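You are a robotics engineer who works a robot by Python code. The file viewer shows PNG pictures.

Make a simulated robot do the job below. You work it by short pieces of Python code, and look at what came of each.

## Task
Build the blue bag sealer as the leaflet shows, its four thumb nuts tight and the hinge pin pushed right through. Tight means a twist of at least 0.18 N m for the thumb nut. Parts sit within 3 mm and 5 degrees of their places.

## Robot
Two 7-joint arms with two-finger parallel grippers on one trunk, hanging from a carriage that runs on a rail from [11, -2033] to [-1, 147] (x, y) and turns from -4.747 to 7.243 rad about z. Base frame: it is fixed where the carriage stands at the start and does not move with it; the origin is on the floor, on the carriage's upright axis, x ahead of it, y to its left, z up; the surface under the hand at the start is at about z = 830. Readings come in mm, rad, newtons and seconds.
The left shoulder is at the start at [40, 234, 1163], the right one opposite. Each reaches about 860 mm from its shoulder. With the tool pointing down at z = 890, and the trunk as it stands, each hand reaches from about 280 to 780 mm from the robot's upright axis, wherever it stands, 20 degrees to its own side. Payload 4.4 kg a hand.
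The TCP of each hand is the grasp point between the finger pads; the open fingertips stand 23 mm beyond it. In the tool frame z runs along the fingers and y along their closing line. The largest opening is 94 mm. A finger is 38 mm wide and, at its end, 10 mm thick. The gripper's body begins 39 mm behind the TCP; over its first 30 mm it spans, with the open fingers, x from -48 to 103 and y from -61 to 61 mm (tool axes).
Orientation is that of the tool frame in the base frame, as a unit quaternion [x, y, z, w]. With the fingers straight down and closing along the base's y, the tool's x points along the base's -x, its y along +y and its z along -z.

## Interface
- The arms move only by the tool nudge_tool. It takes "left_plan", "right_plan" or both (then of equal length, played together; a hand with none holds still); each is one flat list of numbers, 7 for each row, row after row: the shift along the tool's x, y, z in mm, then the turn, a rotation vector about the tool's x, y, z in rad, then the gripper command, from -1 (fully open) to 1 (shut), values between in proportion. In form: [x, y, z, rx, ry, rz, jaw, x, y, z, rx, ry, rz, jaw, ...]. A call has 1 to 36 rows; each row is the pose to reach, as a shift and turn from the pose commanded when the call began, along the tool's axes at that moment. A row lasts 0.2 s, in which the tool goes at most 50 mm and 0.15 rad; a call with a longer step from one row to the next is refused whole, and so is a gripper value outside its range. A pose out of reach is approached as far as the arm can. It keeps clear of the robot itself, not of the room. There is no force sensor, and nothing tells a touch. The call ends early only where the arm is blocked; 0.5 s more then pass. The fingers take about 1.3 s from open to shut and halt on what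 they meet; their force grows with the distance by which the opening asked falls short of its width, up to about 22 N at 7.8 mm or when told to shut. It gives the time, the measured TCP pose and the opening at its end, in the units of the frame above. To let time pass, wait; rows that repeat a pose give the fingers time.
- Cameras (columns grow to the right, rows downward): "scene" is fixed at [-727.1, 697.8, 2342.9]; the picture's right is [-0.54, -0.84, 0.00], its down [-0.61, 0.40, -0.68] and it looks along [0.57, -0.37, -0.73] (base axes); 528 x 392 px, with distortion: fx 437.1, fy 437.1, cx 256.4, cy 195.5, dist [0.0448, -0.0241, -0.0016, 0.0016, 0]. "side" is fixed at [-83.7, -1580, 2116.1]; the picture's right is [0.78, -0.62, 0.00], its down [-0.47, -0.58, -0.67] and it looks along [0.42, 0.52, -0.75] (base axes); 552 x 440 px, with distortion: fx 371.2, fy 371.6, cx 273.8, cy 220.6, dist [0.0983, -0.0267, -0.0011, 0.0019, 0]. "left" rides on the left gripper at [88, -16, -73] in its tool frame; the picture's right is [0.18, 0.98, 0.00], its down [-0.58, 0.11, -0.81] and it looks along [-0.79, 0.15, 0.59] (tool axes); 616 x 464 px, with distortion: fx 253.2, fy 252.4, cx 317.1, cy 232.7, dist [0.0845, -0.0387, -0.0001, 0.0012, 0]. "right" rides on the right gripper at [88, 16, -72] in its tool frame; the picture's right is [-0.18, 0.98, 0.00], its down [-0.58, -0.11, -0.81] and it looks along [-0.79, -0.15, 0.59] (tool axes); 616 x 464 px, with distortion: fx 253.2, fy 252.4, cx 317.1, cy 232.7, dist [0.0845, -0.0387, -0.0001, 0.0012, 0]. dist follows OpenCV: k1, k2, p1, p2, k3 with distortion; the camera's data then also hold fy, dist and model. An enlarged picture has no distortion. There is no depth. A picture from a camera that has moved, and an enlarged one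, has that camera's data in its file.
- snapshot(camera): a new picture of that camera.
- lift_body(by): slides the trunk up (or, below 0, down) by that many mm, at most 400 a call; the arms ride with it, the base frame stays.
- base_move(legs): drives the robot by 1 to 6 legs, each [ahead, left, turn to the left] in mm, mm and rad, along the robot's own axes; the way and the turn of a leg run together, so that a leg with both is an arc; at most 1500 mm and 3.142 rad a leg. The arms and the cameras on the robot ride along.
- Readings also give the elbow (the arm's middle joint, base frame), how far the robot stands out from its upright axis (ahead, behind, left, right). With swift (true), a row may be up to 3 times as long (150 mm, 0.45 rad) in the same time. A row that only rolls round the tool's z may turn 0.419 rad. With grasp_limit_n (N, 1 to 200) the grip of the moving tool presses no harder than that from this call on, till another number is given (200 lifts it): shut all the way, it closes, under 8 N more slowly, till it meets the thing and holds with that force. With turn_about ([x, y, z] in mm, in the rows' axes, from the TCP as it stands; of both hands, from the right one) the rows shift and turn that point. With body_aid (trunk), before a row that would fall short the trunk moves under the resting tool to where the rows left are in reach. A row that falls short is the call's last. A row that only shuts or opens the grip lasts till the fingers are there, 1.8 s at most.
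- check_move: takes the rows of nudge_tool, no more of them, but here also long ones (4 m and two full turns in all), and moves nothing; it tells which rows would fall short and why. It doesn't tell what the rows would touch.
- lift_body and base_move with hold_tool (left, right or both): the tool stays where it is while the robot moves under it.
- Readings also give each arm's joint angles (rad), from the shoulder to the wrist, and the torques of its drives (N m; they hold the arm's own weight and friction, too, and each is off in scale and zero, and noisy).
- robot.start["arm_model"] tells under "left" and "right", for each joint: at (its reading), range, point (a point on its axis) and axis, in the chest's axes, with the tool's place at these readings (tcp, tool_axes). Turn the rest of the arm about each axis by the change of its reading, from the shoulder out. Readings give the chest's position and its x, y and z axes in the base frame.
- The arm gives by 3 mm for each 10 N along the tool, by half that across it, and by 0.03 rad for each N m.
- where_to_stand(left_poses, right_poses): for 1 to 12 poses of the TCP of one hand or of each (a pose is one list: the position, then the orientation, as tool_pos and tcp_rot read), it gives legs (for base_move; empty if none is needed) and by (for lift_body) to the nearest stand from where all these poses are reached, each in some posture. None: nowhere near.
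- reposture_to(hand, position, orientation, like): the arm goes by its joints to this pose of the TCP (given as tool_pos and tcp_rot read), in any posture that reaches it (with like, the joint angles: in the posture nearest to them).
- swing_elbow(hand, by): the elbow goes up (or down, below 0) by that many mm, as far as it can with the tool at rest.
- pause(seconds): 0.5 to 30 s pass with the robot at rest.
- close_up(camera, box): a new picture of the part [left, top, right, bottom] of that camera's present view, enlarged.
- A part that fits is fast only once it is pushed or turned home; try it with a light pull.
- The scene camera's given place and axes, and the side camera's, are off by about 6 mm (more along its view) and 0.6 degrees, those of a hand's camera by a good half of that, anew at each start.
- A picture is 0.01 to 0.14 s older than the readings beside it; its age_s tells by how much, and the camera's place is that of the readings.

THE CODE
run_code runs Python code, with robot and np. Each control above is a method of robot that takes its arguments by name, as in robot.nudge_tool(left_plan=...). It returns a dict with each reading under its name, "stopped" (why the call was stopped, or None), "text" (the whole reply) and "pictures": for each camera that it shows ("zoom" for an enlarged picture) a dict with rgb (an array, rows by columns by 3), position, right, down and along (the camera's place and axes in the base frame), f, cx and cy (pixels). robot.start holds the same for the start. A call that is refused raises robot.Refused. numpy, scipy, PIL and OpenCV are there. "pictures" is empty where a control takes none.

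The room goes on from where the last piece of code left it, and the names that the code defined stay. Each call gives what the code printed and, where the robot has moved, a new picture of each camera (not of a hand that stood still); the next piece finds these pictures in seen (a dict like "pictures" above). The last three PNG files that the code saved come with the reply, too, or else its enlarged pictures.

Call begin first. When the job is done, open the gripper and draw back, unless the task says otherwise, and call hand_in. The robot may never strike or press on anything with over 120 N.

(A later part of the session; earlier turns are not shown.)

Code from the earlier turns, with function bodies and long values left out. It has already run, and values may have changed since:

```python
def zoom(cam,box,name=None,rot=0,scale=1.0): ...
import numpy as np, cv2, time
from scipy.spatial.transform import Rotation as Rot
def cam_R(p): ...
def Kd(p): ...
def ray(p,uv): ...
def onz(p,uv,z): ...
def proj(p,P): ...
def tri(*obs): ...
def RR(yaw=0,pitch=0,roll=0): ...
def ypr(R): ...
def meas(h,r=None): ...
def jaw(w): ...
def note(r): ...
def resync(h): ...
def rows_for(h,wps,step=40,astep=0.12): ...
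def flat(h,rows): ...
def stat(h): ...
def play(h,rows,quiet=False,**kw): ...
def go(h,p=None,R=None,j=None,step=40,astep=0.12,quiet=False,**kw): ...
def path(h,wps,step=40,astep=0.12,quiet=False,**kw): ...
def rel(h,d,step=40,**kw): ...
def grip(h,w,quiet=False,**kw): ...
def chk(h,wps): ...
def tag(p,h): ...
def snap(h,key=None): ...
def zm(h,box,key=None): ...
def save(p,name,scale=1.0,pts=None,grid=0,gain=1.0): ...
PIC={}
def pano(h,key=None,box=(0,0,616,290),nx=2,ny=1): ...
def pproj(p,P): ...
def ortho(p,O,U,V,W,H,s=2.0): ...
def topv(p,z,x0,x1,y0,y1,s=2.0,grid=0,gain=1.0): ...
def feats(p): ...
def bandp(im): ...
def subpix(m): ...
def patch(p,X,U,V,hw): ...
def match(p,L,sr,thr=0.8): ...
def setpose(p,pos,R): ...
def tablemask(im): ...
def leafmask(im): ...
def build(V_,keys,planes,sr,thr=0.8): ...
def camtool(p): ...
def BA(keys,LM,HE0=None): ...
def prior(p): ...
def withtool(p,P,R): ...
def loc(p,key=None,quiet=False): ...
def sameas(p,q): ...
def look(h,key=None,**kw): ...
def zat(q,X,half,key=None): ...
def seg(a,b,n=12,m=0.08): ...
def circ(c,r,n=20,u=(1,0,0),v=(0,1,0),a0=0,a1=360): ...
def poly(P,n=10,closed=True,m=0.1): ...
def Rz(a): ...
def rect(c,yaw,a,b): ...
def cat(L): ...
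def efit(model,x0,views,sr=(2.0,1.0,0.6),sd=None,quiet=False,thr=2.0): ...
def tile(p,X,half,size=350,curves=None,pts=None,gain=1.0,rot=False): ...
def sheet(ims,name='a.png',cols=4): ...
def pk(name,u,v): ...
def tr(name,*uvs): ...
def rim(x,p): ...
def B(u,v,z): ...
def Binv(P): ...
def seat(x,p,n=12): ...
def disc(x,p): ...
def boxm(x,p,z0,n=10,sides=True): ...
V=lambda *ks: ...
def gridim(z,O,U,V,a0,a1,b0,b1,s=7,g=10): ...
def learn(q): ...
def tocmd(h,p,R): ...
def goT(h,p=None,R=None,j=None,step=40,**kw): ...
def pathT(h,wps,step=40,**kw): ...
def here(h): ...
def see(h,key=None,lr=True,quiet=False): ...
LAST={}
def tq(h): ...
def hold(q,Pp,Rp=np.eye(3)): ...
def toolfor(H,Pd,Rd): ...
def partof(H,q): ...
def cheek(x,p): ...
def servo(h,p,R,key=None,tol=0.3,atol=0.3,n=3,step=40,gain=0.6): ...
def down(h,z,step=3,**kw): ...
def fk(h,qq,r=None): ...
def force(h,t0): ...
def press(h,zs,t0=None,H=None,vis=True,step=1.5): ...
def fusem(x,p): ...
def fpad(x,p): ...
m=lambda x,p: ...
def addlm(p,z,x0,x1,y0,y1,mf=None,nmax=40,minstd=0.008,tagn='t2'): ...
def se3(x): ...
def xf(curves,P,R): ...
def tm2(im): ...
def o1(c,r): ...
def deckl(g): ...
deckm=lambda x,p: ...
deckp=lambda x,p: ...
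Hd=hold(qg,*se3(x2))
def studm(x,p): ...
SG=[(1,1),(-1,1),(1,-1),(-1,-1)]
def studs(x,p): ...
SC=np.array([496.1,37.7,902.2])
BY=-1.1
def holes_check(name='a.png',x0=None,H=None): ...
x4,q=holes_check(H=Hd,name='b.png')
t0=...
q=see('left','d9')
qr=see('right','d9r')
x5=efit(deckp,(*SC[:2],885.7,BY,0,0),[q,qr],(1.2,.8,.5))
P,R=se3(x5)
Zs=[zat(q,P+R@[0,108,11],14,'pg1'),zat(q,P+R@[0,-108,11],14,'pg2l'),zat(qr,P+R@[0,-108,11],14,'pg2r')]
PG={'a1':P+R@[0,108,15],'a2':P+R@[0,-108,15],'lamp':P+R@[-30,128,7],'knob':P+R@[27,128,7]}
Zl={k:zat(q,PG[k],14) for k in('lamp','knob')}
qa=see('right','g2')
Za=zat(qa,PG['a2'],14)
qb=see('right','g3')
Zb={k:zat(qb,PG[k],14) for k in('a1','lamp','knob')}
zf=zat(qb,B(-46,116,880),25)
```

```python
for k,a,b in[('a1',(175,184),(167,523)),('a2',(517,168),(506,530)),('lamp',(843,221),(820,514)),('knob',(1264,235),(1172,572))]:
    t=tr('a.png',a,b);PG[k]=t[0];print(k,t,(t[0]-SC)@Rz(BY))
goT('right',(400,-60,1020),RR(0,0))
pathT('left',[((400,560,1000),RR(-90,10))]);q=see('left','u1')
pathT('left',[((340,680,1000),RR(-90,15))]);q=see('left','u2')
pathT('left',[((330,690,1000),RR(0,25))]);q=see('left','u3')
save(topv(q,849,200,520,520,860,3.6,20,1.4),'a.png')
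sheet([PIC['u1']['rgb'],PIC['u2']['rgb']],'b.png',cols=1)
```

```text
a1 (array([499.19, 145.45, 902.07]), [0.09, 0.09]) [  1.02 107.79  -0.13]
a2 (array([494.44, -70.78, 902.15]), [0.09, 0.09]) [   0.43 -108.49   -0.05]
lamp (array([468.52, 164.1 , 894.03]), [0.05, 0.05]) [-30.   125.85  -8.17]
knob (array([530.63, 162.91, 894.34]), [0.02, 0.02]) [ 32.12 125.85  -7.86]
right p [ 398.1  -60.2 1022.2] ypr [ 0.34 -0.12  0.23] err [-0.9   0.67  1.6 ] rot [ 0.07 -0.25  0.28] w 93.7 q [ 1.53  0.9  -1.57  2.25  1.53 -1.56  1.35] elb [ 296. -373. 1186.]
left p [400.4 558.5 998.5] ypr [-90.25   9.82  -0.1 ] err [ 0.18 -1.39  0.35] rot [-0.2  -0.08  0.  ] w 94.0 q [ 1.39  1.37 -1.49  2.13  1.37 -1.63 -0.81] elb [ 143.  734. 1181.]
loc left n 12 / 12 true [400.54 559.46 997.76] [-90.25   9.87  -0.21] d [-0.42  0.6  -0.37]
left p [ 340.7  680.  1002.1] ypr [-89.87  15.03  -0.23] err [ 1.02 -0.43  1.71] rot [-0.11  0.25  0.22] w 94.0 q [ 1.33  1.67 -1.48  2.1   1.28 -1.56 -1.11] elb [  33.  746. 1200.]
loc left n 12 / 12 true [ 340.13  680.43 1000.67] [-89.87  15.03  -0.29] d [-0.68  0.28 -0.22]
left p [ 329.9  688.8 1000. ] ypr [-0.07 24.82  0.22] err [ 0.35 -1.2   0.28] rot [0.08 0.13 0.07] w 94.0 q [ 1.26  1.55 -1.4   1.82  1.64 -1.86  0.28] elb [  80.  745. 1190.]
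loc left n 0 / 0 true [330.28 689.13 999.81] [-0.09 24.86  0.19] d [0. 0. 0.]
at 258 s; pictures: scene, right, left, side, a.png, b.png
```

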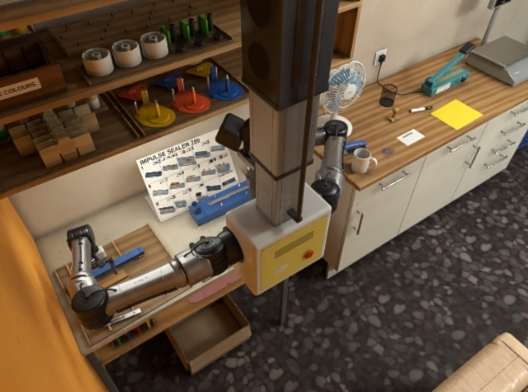

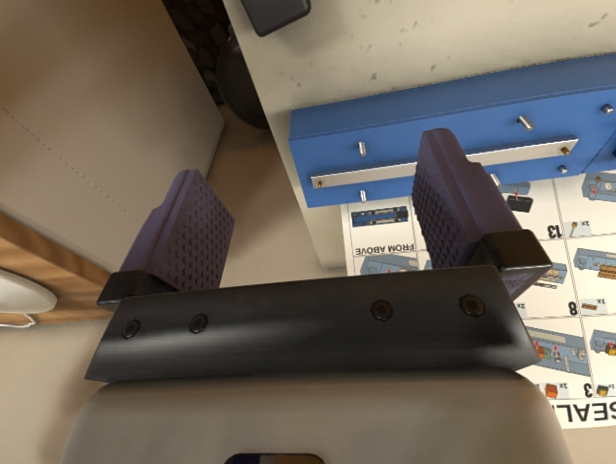

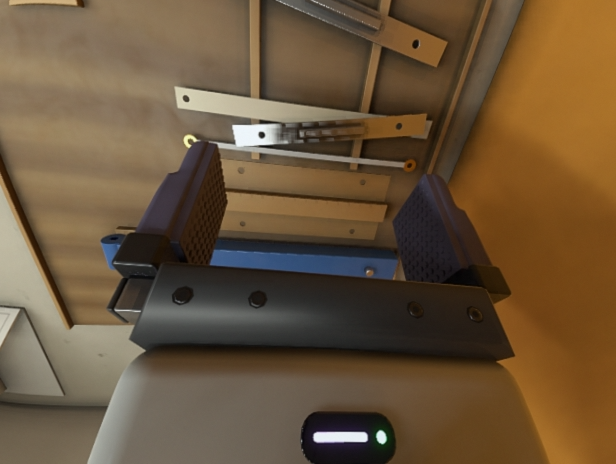

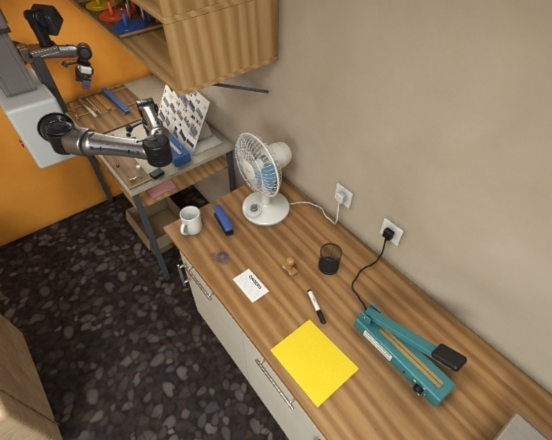

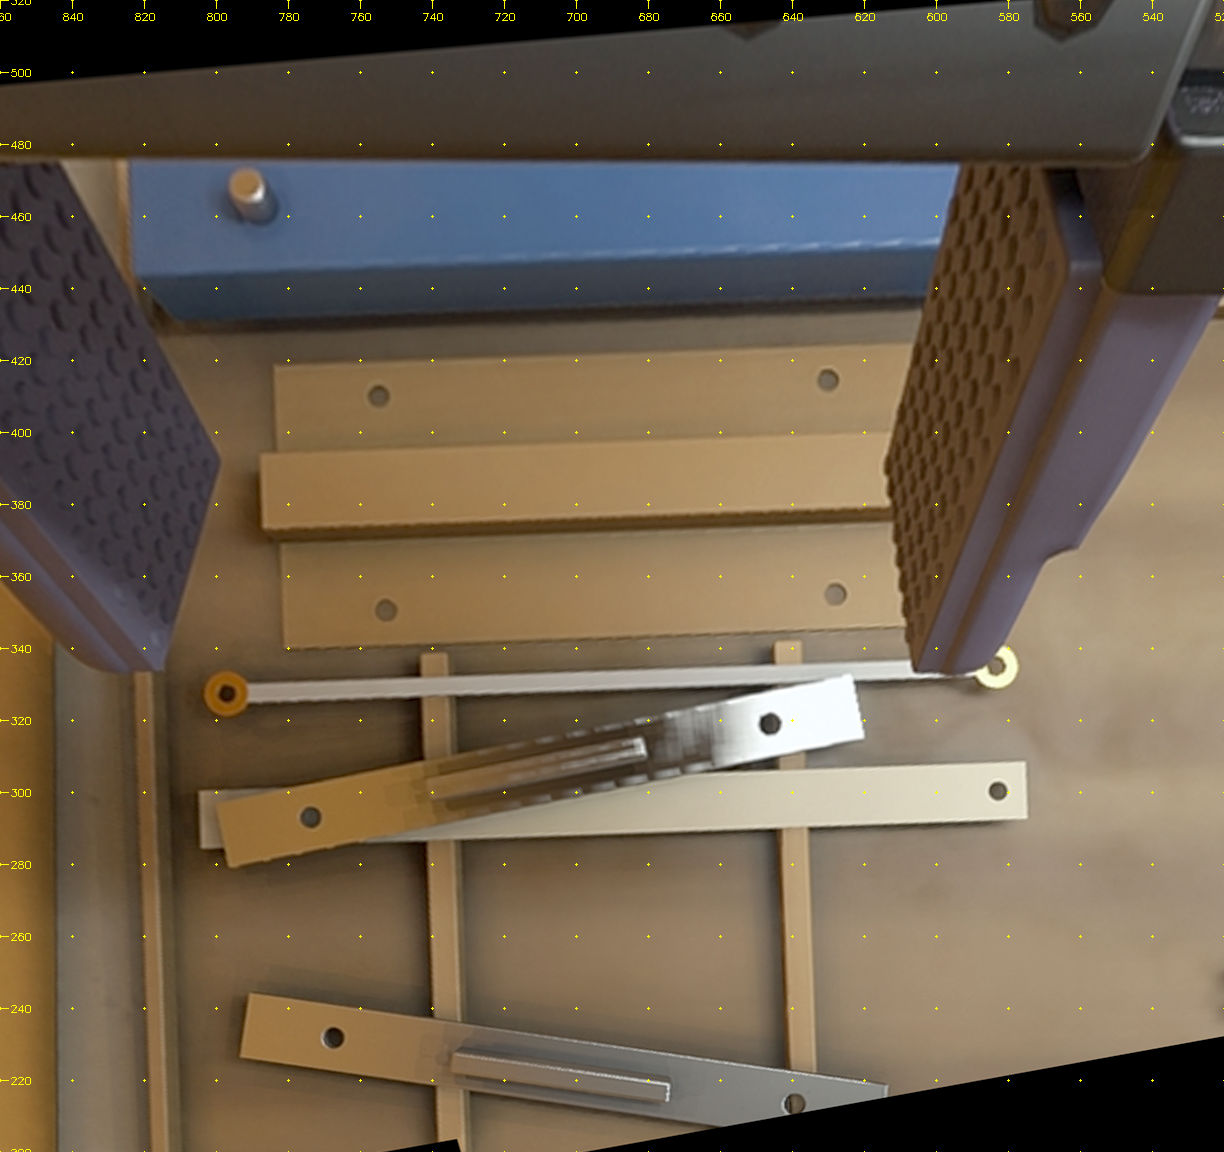

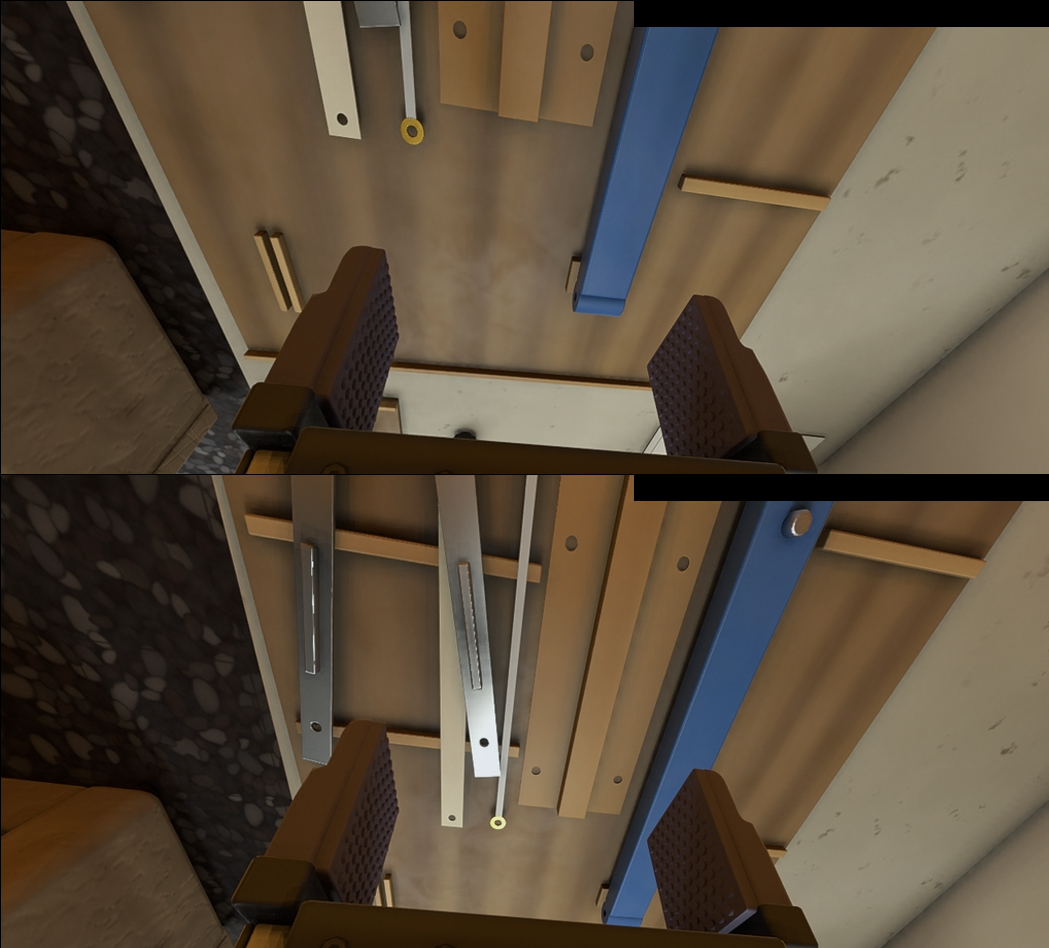

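```python
u1,u2,u3=V('u1','u2','u3')
def o3(c,r): return (u3,pproj(u3,np.array([520-r/3.6,860-c/3.6,849.])))
def o2(c,r): return (u2,(c,r-474))
pts=dict(Ahole=tri(o3(770,723),o2(484,742)),Arib1=tri(o3(645,747),o2(476,688)),Arib2=tri(o3(427,786),o2(463,566)),Bhole=tri(o3(794,1103),o2(316,726)),Brib1=tri(o3(669,1092),o2(310,672)),Brib2=tri(o3(453,1058),o2(307,547)),
 mica=tri(o3(998,791),o2(452,818),(u1,(342,119))),ring=tri(o3(996,666),o2(498,822),(u1,(412,131))),cov1=tri(o3(835,594),o2(536,771),(u1,(460,30))),cov2=tri(o3(828,380),o2(618,779),(u1,(587,52))),cov3=tri(o3(386,610),o2(571,543)),cov4=tri(o3(379,396),o2(683,563)),
 rail=tri(o3(434,655),o2(541,575)),armpeg=tri(o3(246,183),o2(799,521)))
for k,v in pts.items(): print(k,v)
```

```text
Ahole (array([319.13, 646.11, 846.99]), [0.4, 0.4])
Arib1 (array([311.52, 680.98, 852.65]), [0.57, 0.57])
Arib2 (array([300.62, 738.74, 859.09]), [0.16, 0.16])
Bhole (array([212.13, 639.3 , 845.35]), [0.63, 0.63])
Brib1 (array([217.03, 674.39, 852.36]), [0.5, 0.5])
Brib2 (array([226.94, 732.92, 855.55]), [0.58, 0.58])
mica (array([300.37, 582.76, 847.35]), [0.52, 0.27, 0.3])
ring (array([335.39, 583.04, 846.07]), [0.7, 0.5, 0.36])
cov1 (array([357.91, 626.81, 838.98]), [0.44, 0.26, 0.26])
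cov2 (array([419.94, 629.1 , 838.24]), [0.84, 0.54, 0.5])
cov3 (array([353.91, 757.09, 835.84]), [0.37, 0.37])
cov4 (array([417.1 , 759.56, 834.4 ]), [0.36, 0.36])
rail (array([339.97, 741.39, 841.34]), [0.16, 0.16])
armpeg (array([450.51, 781.09, 872.4 ]), [1.22, 1.22])
at 258 s; pictures: none, as the robot has not moved
```

```python
lib12=r'''
def efitv(model,x0,views,sr=(1.5,1.0,.6),sd=None,**kw):
    n=len(x0);ids=[id(p) for p in views]
    def m(x,p):
        i=ids.index(id(p));d=x[n+6*i:n+6*i+6];R=Rot.from_rotvec(d[3:]/100).as_matrix();c=p['position']
        return [((P-c-d[:3])@R+c,T) for P,T in model(x[:n],p)]
    s=list(sd if sd is not None else [10]*n)
    for p in views: s+=list(np.array([.35,.35,.35,.08,.08,.08])*(0.6 if p.get('n',0)>8 else 1)/3)
    x=efit(m,np.r_[x0,np.zeros(6*len(views))],views,sr,s,quiet=True,**kw);out=[]
    for i,p in enumerate(views):
        d=x[n+6*i:n+6*i+6];R=Rot.from_rotvec(d[3:]/100).as_matrix();out.append(setpose(p,p['position']+d[:3],R@cam_R(p)))
        if 'true' in p: out[-1]['true']=(R@(p['true'][0]-p['position'])+p['position']+d[:3],R@p['true'][1])
    return x[:n],out
def rectl(a,b,z=0,n=10,c=(0,0)): return poly(rect((c[0],c[1],z),0,a,b),n,m=.1)
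def clampl(g): return [circ((0,s*65.15,0),g[0],14) for s in(-1,1)]+rectl(g[1],g[2])+rectl(g[3],g[4],g[5])
def mical(g): return [circ((0,s*108.15,0),g[0],14) for s in(-1,1)]+rectl(g[1],g[2],n=14)
def wirel(g): return [circ((0,s*108.15,0),g[0],14) for s in(-1,1)]+[circ((0,s*108.15,0),g[1],14) for s in(-1,1)]+[seg((s*g[2]/2,-100,g[3]),(s*g[2]/2,100,g[3]),20) for s in(-1,1)]
def coverl(g): return [circ((su*31.08,sv*65.15,0),g[0],14) for su,sv in SG]+rectl(g[1],g[2])+rectl(g[3],g[2],g[4])
def over(p,curves,name=None,scale=1.3,gain=1.4):
    im=cv2.resize(p['rgb'],None,fx=scale,fy=scale,interpolation=cv2.INTER_CUBIC);im=(255*(im/255.)**(1/gain)).astype(np.uint8)
    for u in np.clip((pproj(p,cat(curves)[0])+.5)*scale-.5,-50,5000): cv2.circle(im,(int(u[0]*8),int(u[1]*8)),7,(255,30,30),-1,cv2.LINE_AA,3)
    if name: save(im,name)
    return im
'''
open('lib12.py','w').write(lib12); exec(lib12)
pathT('left',[((330,640,950),RR(-45,15))]);see('left','u4')
pathT('left',[((310,700,940),RR(-80,0))]);see('left','u5')
pathT('left',[((320,700,960),RR(-125,10))]);see('left','u6')
def traym(x,p): return xf(clampl(x[30:36]),*se3(x[0:6]))+xf(clampl(x[30:36]),*se3(x[6:12]))+xf(mical(x[36:39]),*se3(x[12:18]))+xf(wirel(x[39:43]),*se3(x[18:24]))+xf(coverl(x[43:48]),*se3(x[24:30]))
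x0=[306.2,709.8,848.5,11.5,0,.6, 221.8,703.5,846.5,-8.1,0,0, 296.5,690.5,846,2,0,0, 331.5,690.5,846,2,0,0, 386.5,693.5,837.5,2,0,0, 3,18,180,5,60,7, 2.5,16,232, 2.5,6,5,0, 3,82,190,22,10]
sd=[3,3,3,3,2,2]+[3,3,3,3,.05,.05]*4+[1]*18
vs=V('u1','u2','u3','u4','u5','u6','l1')
xt,vs2=efitv(traym,x0,vs,(2.5,1.5,1,.6),sd)
print(xt[:30].reshape(5,6),xt[30:])
save(np.vstack([over(p,traym(xt,p)) for p in vs2[3:5]]),'a.png')
```

```text
left p [329.1 639.7 949.5] ypr [-45.1   14.7   -0.26] err [-0.18 -1.16 -0.41] rot [-0.33  0.13  0.04] w 94.0 q [ 1.16  1.56 -1.44  2.08  1.37 -1.58 -0.24] elb [  71.  745. 1189.]
loc left n 0 / 1 true [328.56 640.13 950.03] [-45.09  14.67  -0.25] d [0. 0. 0.]
left p [310.5 700.  939.6] ypr [-79.86   0.25  -0.06] err [-0.22 -0.73 -0.28] rot [-0.11  0.2   0.18] w 94.0 q [ 1.1   1.75 -1.45  1.99  1.5  -1.23 -1.14] elb [   8.  748. 1214.]
loc left n 10 / 10 true [310.06 700.1  939.99] [-79.95   0.3   -0.11] d [-0.26  0.06  0.03]
left p [320.7 700.2 959.7] ypr [-125.      9.85    0.21] err [ 0.04 -0.43 -0.19] rot [-0.32  0.18  0.06] w 94.0 q [ 1.07  1.78 -1.37  2.08  1.34 -1.21 -1.8 ] elb [  -2.  746. 1221.]
loc left n 8 / 8 true [320.3  700.92 959.49] [-125.05    9.89    0.14] d [-0.21  0.11 -0.27]
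[[305.62 710.72 849.02  11.38   1.93   0.05]
 [221.88 704.4  847.66  -8.25   0.    -0.01]
 [296.16 690.79 846.36   2.01  -0.    -0.02]
 [331.37 691.19 846.1    1.96  -0.    -0.01]
 [386.4  693.14 838.19   1.97   0.    -0.04]] [  2.86  17.98 180.2    5.02  60.01   7.65   2.46  16.05 232.22   2.57   5.91   5.04  -0.38   3.12  81.72 190.1   20.63  11.13]
at 263 s; pictures: scene, left, side, a.png
```

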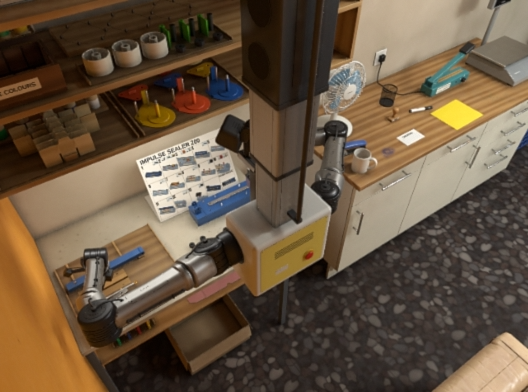

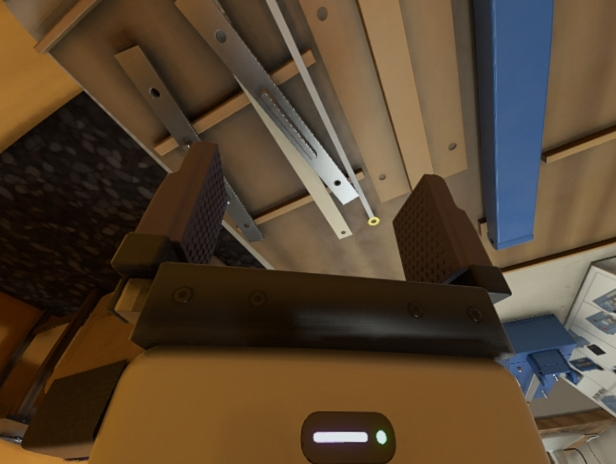

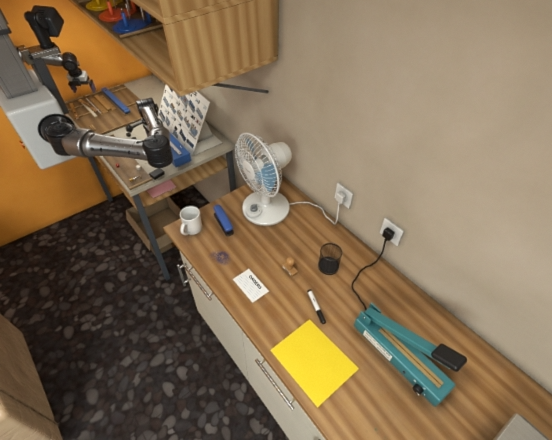

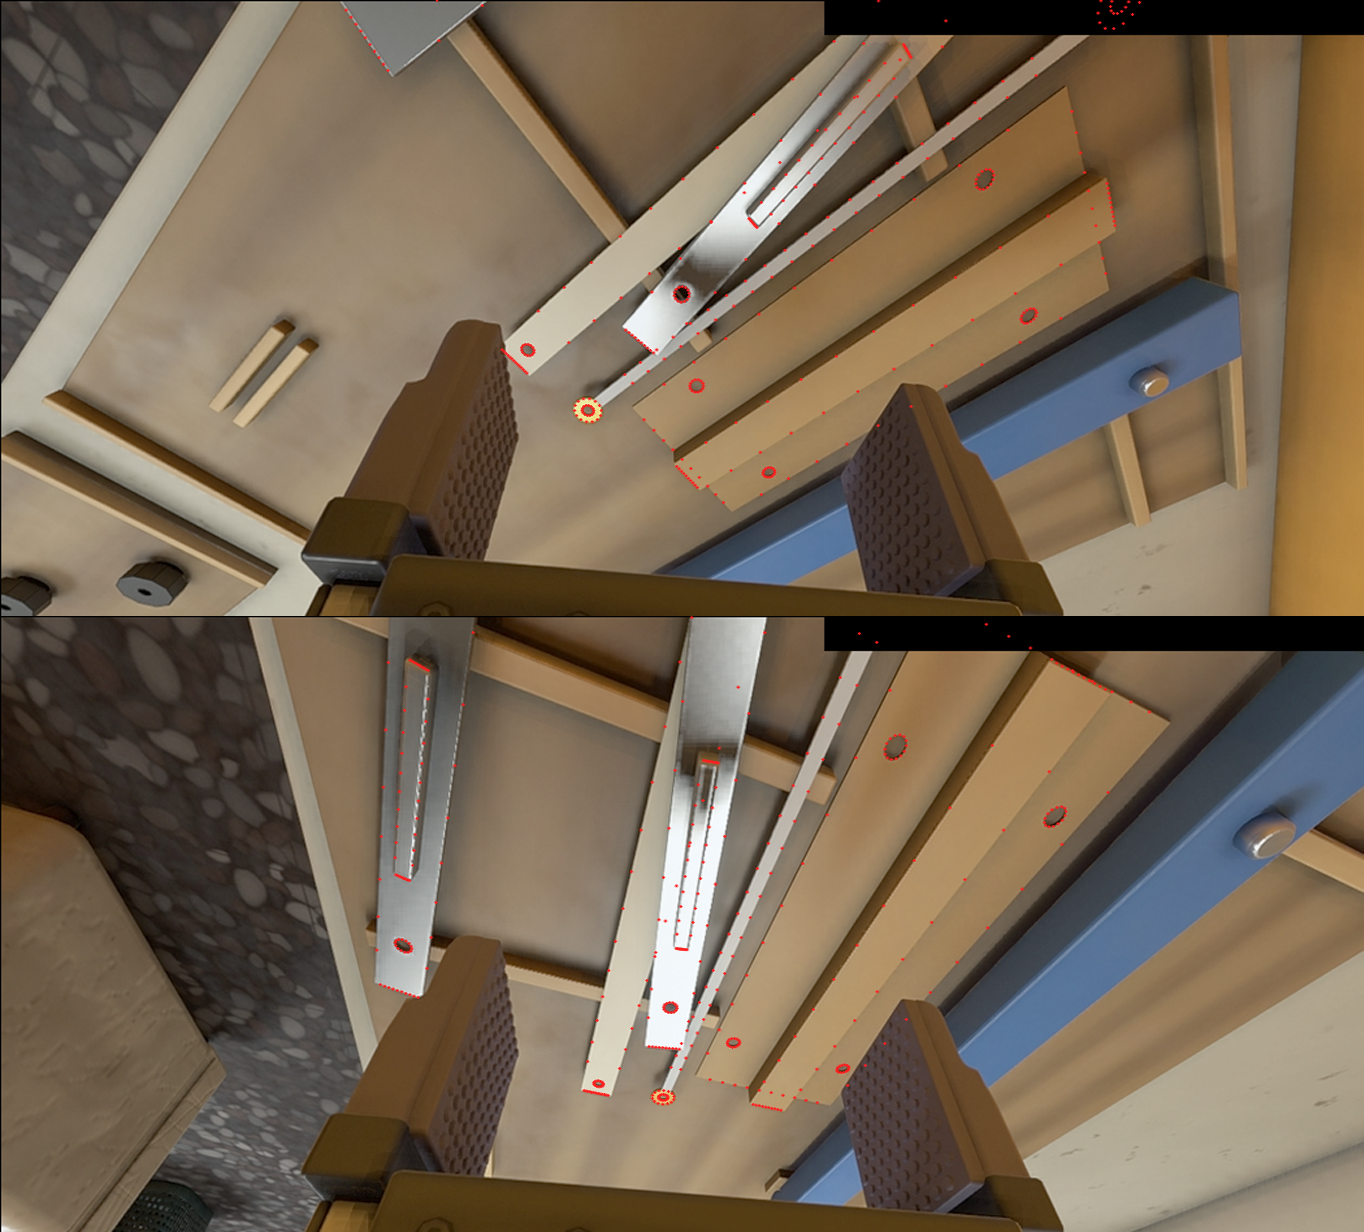

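```python
GC=xt[30:36].copy();GM=xt[36:39].copy();GW=xt[39:43].copy();GV=xt[43:48].copy()
xA,xB,xM,xW,xV=xt[:30].reshape(5,6).copy()
def pm(l,g): return lambda x,p:xf(l(g),*se3(x))
Pk,Rk=se3(xA);Rg=Rz(xA[3])@RR(-90);Pg=Pk+[0,0,23.5]
pathT('left',[(Pg+[0,0,60],Rg,jaw(18))])
q=servo('left',Pg+[0,0,15],Rg,'a1',n=1,step=15)
x=efit(pm(clampl,GC),xA,[q],(1.5,1,.6),sd=[3,3,.05,2,.05,.05])
assert np.linalg.norm(x[:2]-xA[:2])<1.5
t0=tq('left');goT('left',Pg+np.r_[x[:2]-xA[:2],0],Rg,step=4);print(force('left',t0))
grip('left',None,grasp_limit_n=15)
qg=see('left','a2')
rel('left',(0,0,8),step=2,quiet=True);rel('left',(0,0,14),step=5)
ph=sameas(pano('left'),qg)
x2=efit(pm(clampl,GC),x,[ph],(2,1.5,1,.6),sd=[3,3,.3,2,2,.5])
over(ph,pm(clampl,GC)(x2,0),'a.png')
```

```text
left p [305.7 709.7 934.4] ypr [-78.3    0.06   0.25] err [-0.28 -0.73  1.47] rot [-0.14 -0.03  0.34] w 17.9 q [ 1.04  1.77 -1.41  1.97  1.52 -1.2  -1.15] elb [   5.  746. 1214.]
 servo left n 0 err [0.2  0.79 1.22] [ 0.12 -0.2   0.13]
fit [306.   711.55 849.02  11.26   1.93   0.06] n 79 med 0.199 inl 0.65
left p [305.9 710.  871.8] ypr [-78.39   0.22   0.27] err [-0.25 -0.47  0.09] rot [ 0.14 -0.21  0.38] w 17.9 q [ 0.96  1.7  -1.5   1.92  1.45 -1.04 -1.12] elb [  29.  748. 1200.]
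[-0.48 -0.25  1.87]
left p [306.  710.1 871.6] ypr [-78.55   0.16   0.02] err [-0.15 -0.37 -0.11] rot [0.04 0.03 0.22] w 5.3 q [ 0.96  1.7  -1.49  1.91  1.45 -1.04 -1.12] elb [  30.  748. 1202.]
loc left n 0 / 0 true [306.29 709.88 872.31] [-78.56   0.11   0.05] d [0. 0. 0.]
left p [306.7 708.9 894.8] ypr [-78.55   0.     0.  ] err [ 0.55 -1.57  1.09] rot [-0.12  0.01  0.22] w 5.4 q [ 0.98  1.73 -1.46  1.94  1.48 -1.1  -1.13] elb [  19.  748. 1208.]
fit [306.16 711.27 849.11  11.07   1.53   0.19] n 48 med 0.154 inl 0.73
at 271 s; pictures: scene, left, side, a.png
```

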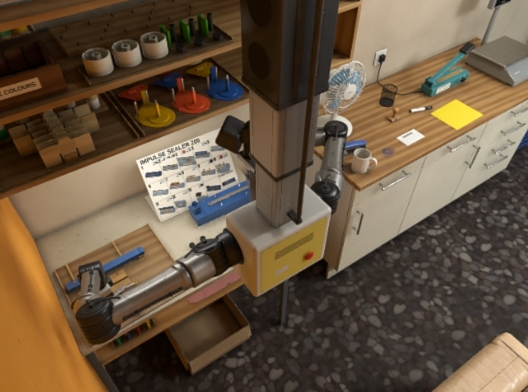

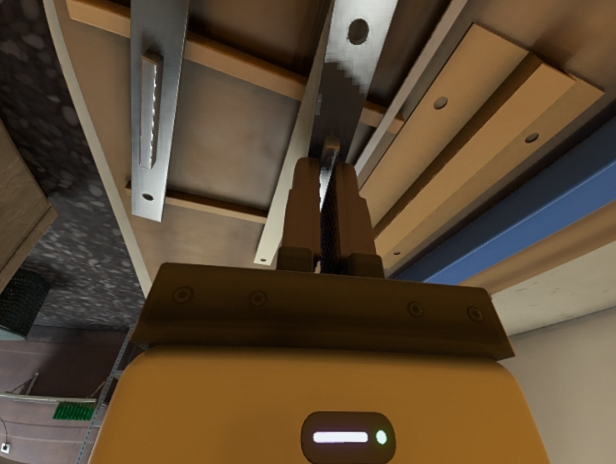

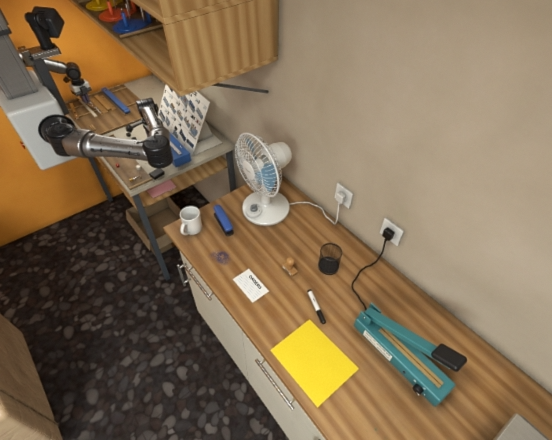

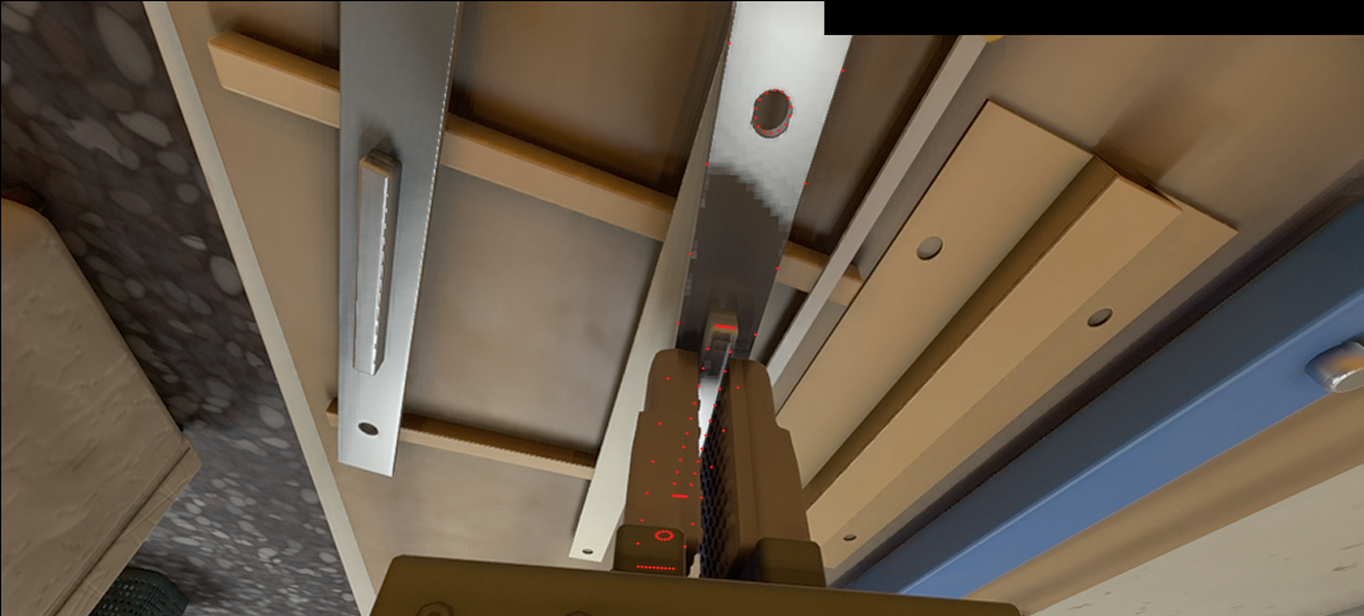

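```python
HA=hold(qg,*se3(x2))
Pt,Rt=toolfor(HA,(249,700.5,847.7),Rz(-8.2));print(Pt,ypr(Rt))
goT('left',Pt+[0,0,22],Rt,step=15);t0=tq('left')
goT('left',Pt+[0,0,-0.7],Rt,step=3);print(force('left',t0))
grip('left',14);rel('left',(0,0,15),step=5,quiet=True)
Rg=Rz(xM[3])@RR(-90)
pathT('left',[((260,700,915),None),((xM[0],xM[1],900),Rg,jaw(28))])
q=see('left','m1')
def two(x,p): return pm(mical,GM)(x[:6],p)+pm(wirel,GW)(x[6:12],p)+pm(clampl,GC)(x[12:18],p)
x=efit(two,np.r_[xM,xW,249,700.5,847.7,-8.2,0,0],[q],(2,1.5,1,.6),sd=[3,3,.05,2,.05,.05]*3)
over(q,two(x,q),'a.png')
```

```text
[248.06 699.31 870.9 ] [-97.83  -0.09   1.59]
left p [248.  698.4 894.1] ypr [-97.87  -0.23   1.32] err [ 0.08 -1.5   1.81] rot [-0.11  0.27  0.17] w 5.4 q [ 1.02  1.86 -1.59  2.08  1.42 -0.99 -1.45] elb [ -27.  740. 1232.]
left p [246.9 698.5 870.8] ypr [-97.71  -0.25   1.15] err [-1.02 -1.4   1.21] rot [-0.1   0.43  0.33] w 5.4 q [ 0.99  1.83 -1.63  2.05  1.39 -0.93 -1.43] elb [ -18.  745. 1225.]
[-1.21 -0.32  1.94]
left p [246.8 698.5 870.7] ypr [-97.71  -0.25   1.15] err [-1.12 -1.4   1.11] rot [-0.1   0.43  0.33] w 14.0 q [ 0.99  1.83 -1.63  2.05  1.39 -0.93 -1.43] elb [ -18.  745. 1225.]
left p [295.5 691.1 900.2] ypr [-88.22   0.08  -0.08] err [-0.52 -0.28  0.8 ] rot [ 0.07  0.06 -0.02] w 27.6 q [ 1.01  1.74 -1.49  2.01  1.44 -1.1  -1.24] elb [  12.  746. 1217.]
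loc left n 0 / 0 true [295.79 690.6  899.95] [-88.21   0.06  -0.09] d [0. 0. 0.]
fit [296.92 689.9  846.37   2.    -0.    -0.02 332.37 690.21 846.1    1.89  -0.    -0.01 248.74 700.11 847.7   -7.88  -0.    -0.  ] n 194 med 0.067 inl 0.81
at 278 s; pictures: scene, left, side, a.png
```

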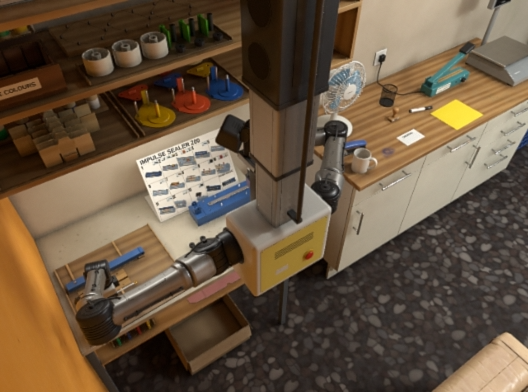

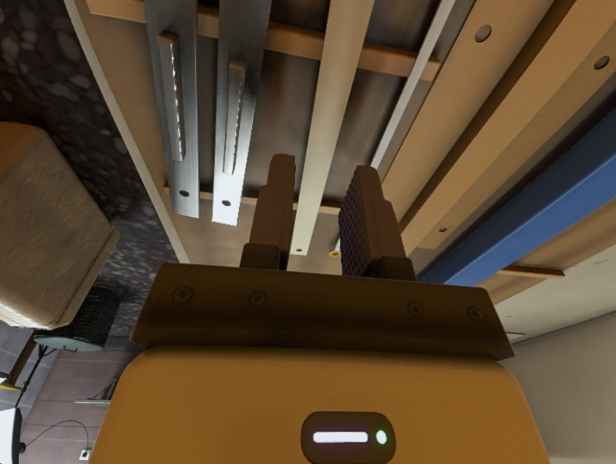

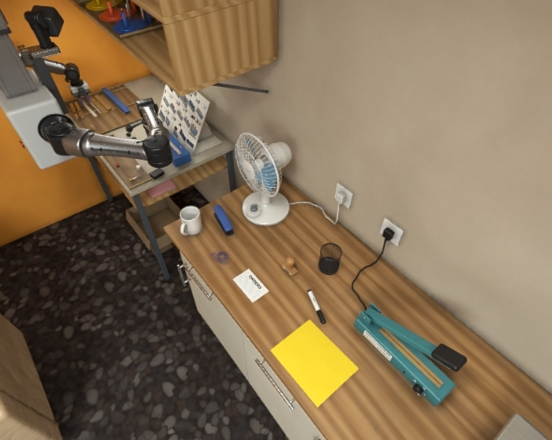

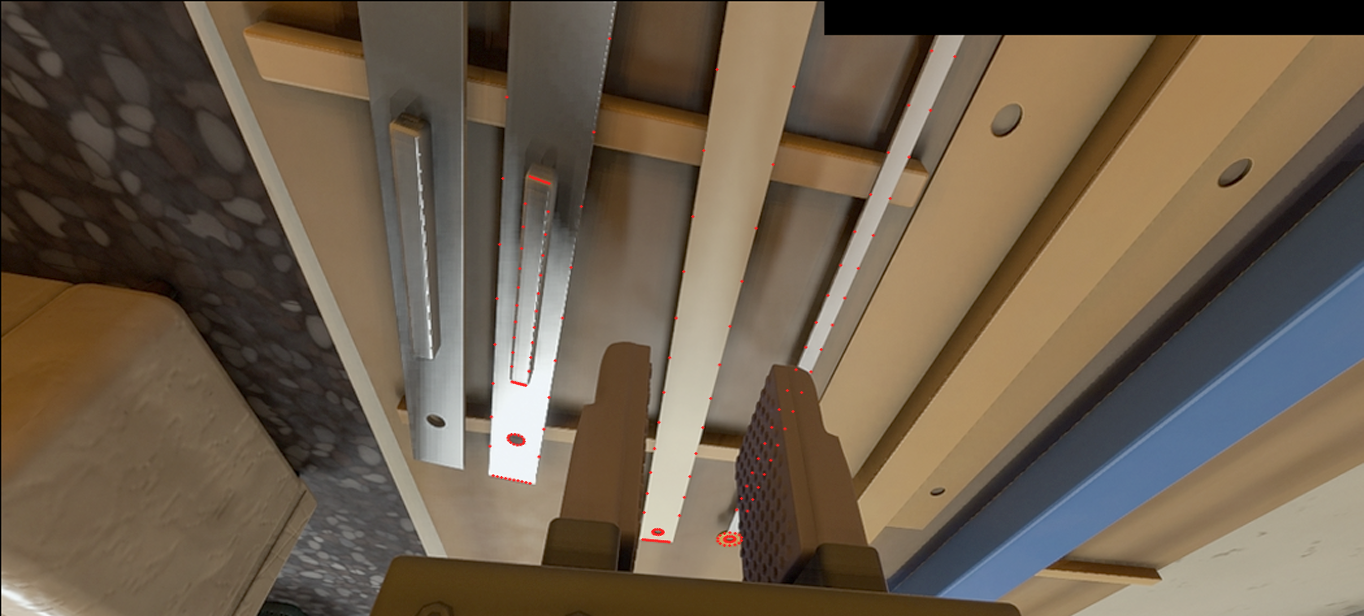

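```python
xA=np.array([248.0,701.0,847.66,-7.9,0,0])
KNOWN=dict(B=lambda:pm(clampl,GC)(xB,0),M=lambda:pm(mical,GM)(xM,0),W=lambda:pm(wirel,GW)(xW,0),V=lambda:pm(coverl,GV)(xV,0))
def seem(h,names,key=None,lr=True):
    q=see(h,quiet=True,lr=False)
    cv=sum([KNOWN[n]() for n in names],[])
    _,v=efitv(lambda x,p:cv,np.zeros(0),[q],(2,1.2,.7),[])
    v=v[0];print('seem',v['true'][0],ypr(v['true'][1]),'d',v['true'][0]-q['true'][0])
    if lr:learn(v)
    LAST[h]=v
    if key:PIC[key]=v
    return v
q=seem('left','BMWV')
Pg=np.array([xM[0],xM[1],864.0])
goT('left',Pg+[0,0,8],Rg,step=8,quiet=True);q=seem('left','BMWV')
t0=tq('left');goT('left',Pg,Rg,step=3,quiet=True);q=seem('left','BMWV','m2');print(force('left',t0))
grip('left',None,grasp_limit_n=12)
qg=seem('left','BWV','m3')
rel('left',(0,0,8),step=2,quiet=True);rel('left',(0,0,22),step=5)
ph=sameas(pano('left'),qg)
x2=efit(pm(mical,GM),xM,[ph],(2,1.5,1,.6),sd=[3,.1,.3,2,2,.5])
over(ph,pm(mical,GM)(x2,0),'a.png')
```

```text
seem [295.18 690.69 899.52] [-88.21   0.07  -0.13] d [-0.61  0.08 -0.43]
seem [295.71 690.58 871.69] [-88.24   0.1   -0.13] d [-0.29 -0.08  0.18]
seem [296.67 690.37 864.66] [-87.69  -0.24   0.3 ] d [-0.48  0.08 -0.15]
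[ 0.09  0.53 -0.4 ]
left p [296.4 690.2 865.4] ypr [-87.73  -0.25   0.4 ] err [-1.06 -1.5   1.22] rot [-0.08 -0.17  0.  ] w 15.5 q [ 0.96  1.7  -1.54  1.97  1.41 -1.01 -1.21] elb [  27.  749. 1201.]
seem [296.53 690.48 864.55] [-87.69  -0.23   0.3 ] d [-0.52  0.1  -0.16]
left p [296.6 690.9 895.9] ypr [-87.73  -0.25   0.4 ] err [-0.86 -0.8   1.72] rot [-0.08 -0.17  0.  ] w 15.5 q [ 0.98  1.74 -1.48  2.    1.44 -1.08 -1.23] elb [  17.  748. 1215.]
fit [296.95 690.79 846.38   2.44  -0.16   0.  ] n 17 med 0.041 inl 1.0
at 283 s; pictures: scene, left, side, a.png
```

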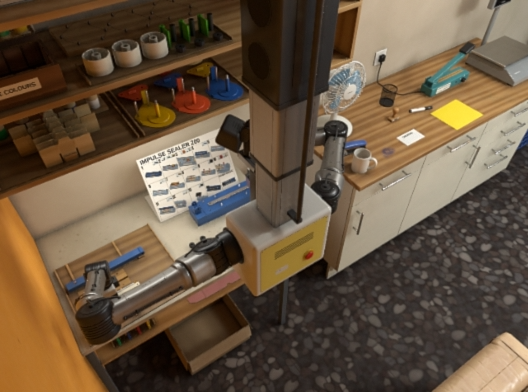

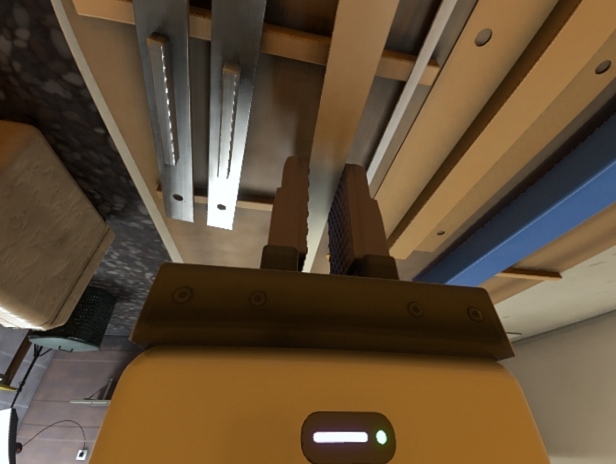

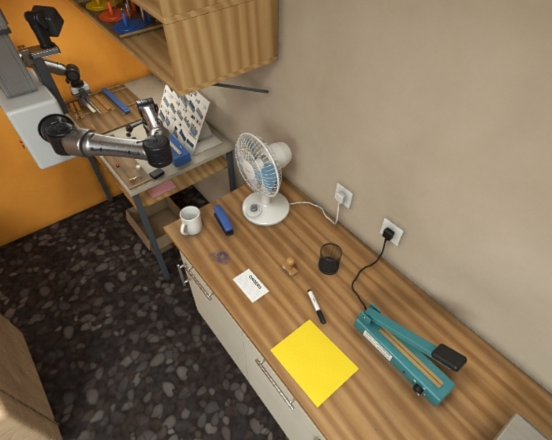

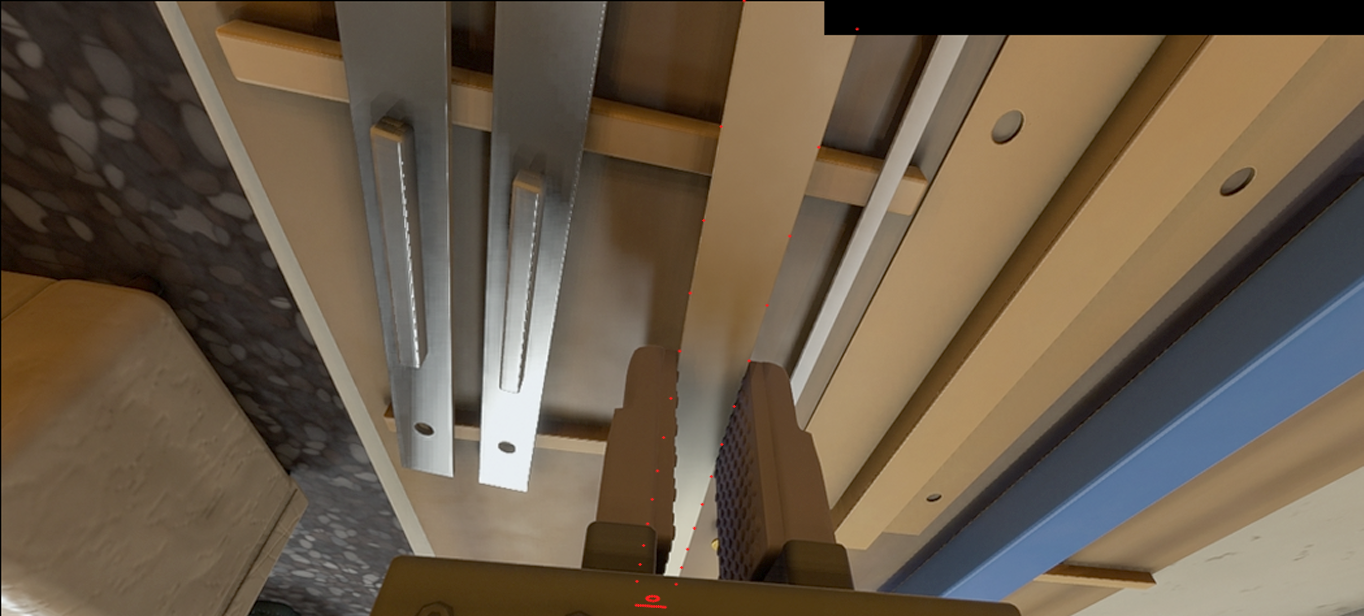

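```python
Hm=hold(qg,*se3(x2));print(Hm[0],ypr(Hm[1].T))
AC=(PG['a1']+PG['a2'])/2;d=PG['a1']-PG['a2'];AY=np.degrees(np.arctan2(-d[0],d[1]));print(AC,AY,np.linalg.norm(d))
goT('right',(497,-120,1000),RR(90,5))
Pt,Rt=toolfor(Hm,AC+[0,0,7],Rz(AY));print(Pt,ypr(Rt))
pathT('left',[((320,660,940),None,None,15),((480,450,975),Rt,None,30),((Pt[0],Pt[1],975),Rt,None,30),(Pt+[0,0,12],Rt,None,10)])
goT('right',(497,-100,965),RR(90,5))
q=servo('left',Pt,Rt,'m4',n=2,step=5,atol=.25)
def strip_check(H,l,g,hv=108.15,tg=None,name='a.png',extra=None):
    q=see('left',quiet=True);qr=see('right',quiet=True);q=dict(q)
    P,R=partof(H,q);x0=np.r_[P,Rot.from_matrix(R).as_euler('ZYX',degrees=True)]
    z=zat(qr,P+R@[0,-hv,0],14)
    def dense(x,p):
        cv=l(g)
        if p is q: cv=[seg((s*g_w/2,-75,g_z),(s*g_w/2,70,g_z),40) for s in(-1,1)]+(extra or [])
        return xf(cv,*se3(x))
    g_w,g_z=(g[2],g[3]) if l is wirel else (g[1],0)
    x=efit(dense,x0,[q,qr,z],(1.5,1,.6,.4),sd=[3,3,.5,2,.5,.4]);P,R=se3(x);print('   from hand',x0)
    for s,t in zip((1,-1),tg): print('  hole-peg',P+R@[0,s*hv,0]-t)
    sheet([tile(z,P+R@[0,-hv,0],14,450,dense(x,z),pts=tg[1],gain=1.3),tile(q,P+R@[0,30,0],50,450,dense(x,q),gain=1.4)],name)
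    return x,q
x,q=strip_check(Hm,mical,GM,tg=[PG['a1'],PG['a2']])
```

```text
[ 0.37  0.34 18.17] [-90.12  -0.24   0.14]
[496.82  37.34 902.11] -1.2574096941094326 216.28518739665572
right p [ 496.  -120.2 1002.5] ypr [89.92  4.94  0.08] err [-0.    0.67  1.9 ] rot [-0.11 -0.06 -0.15] w 93.7 q [ 1.51  0.89 -1.58  1.91  1.47 -1.61 -0.55] elb [ 298. -366. 1178.]
[496.42  37.05 927.28] [-91.38  -0.24   0.14]
left p [497.6  37.9 940.4] ypr [-91.13  -0.24  -0.08] err [ 0.25 -0.37  1.48] rot [-0.07  0.15  0.29] w 15.5 q [ 1.3   0.02 -1.46  1.41  1.29 -1.62 -0.23] elb [ 402.  351. 1094.]
right p [498.1 -99.7 966.4] ypr [89.92  4.94 -0.08] err [2.1  1.17 0.8 ] rot [-0.11 -0.22 -0.15] w 93.7 q [ 1.49  0.83 -1.65  1.89  1.43 -1.53 -0.5 ] elb [ 314. -356. 1170.]
 servo left n 37 err [1.42 0.45 0.8 ] [0.04 0.34 0.09]
 servo left n 35 err [ 0.9  -0.31  0.79] [0.03 0.3  0.07]
fit [497.61  35.62 909.95  -1.2    0.29   0.14] n 136 med 0.096 inl 0.83
   from hand [497.62  37.03 909.9   -1.19   0.3    0.03]
  hole-peg [ 0.68 -1.7   8.14]
  hole-peg [ 0.91 -1.72  7.53]
at 296 s; pictures: scene, right, left, side, a.png
```

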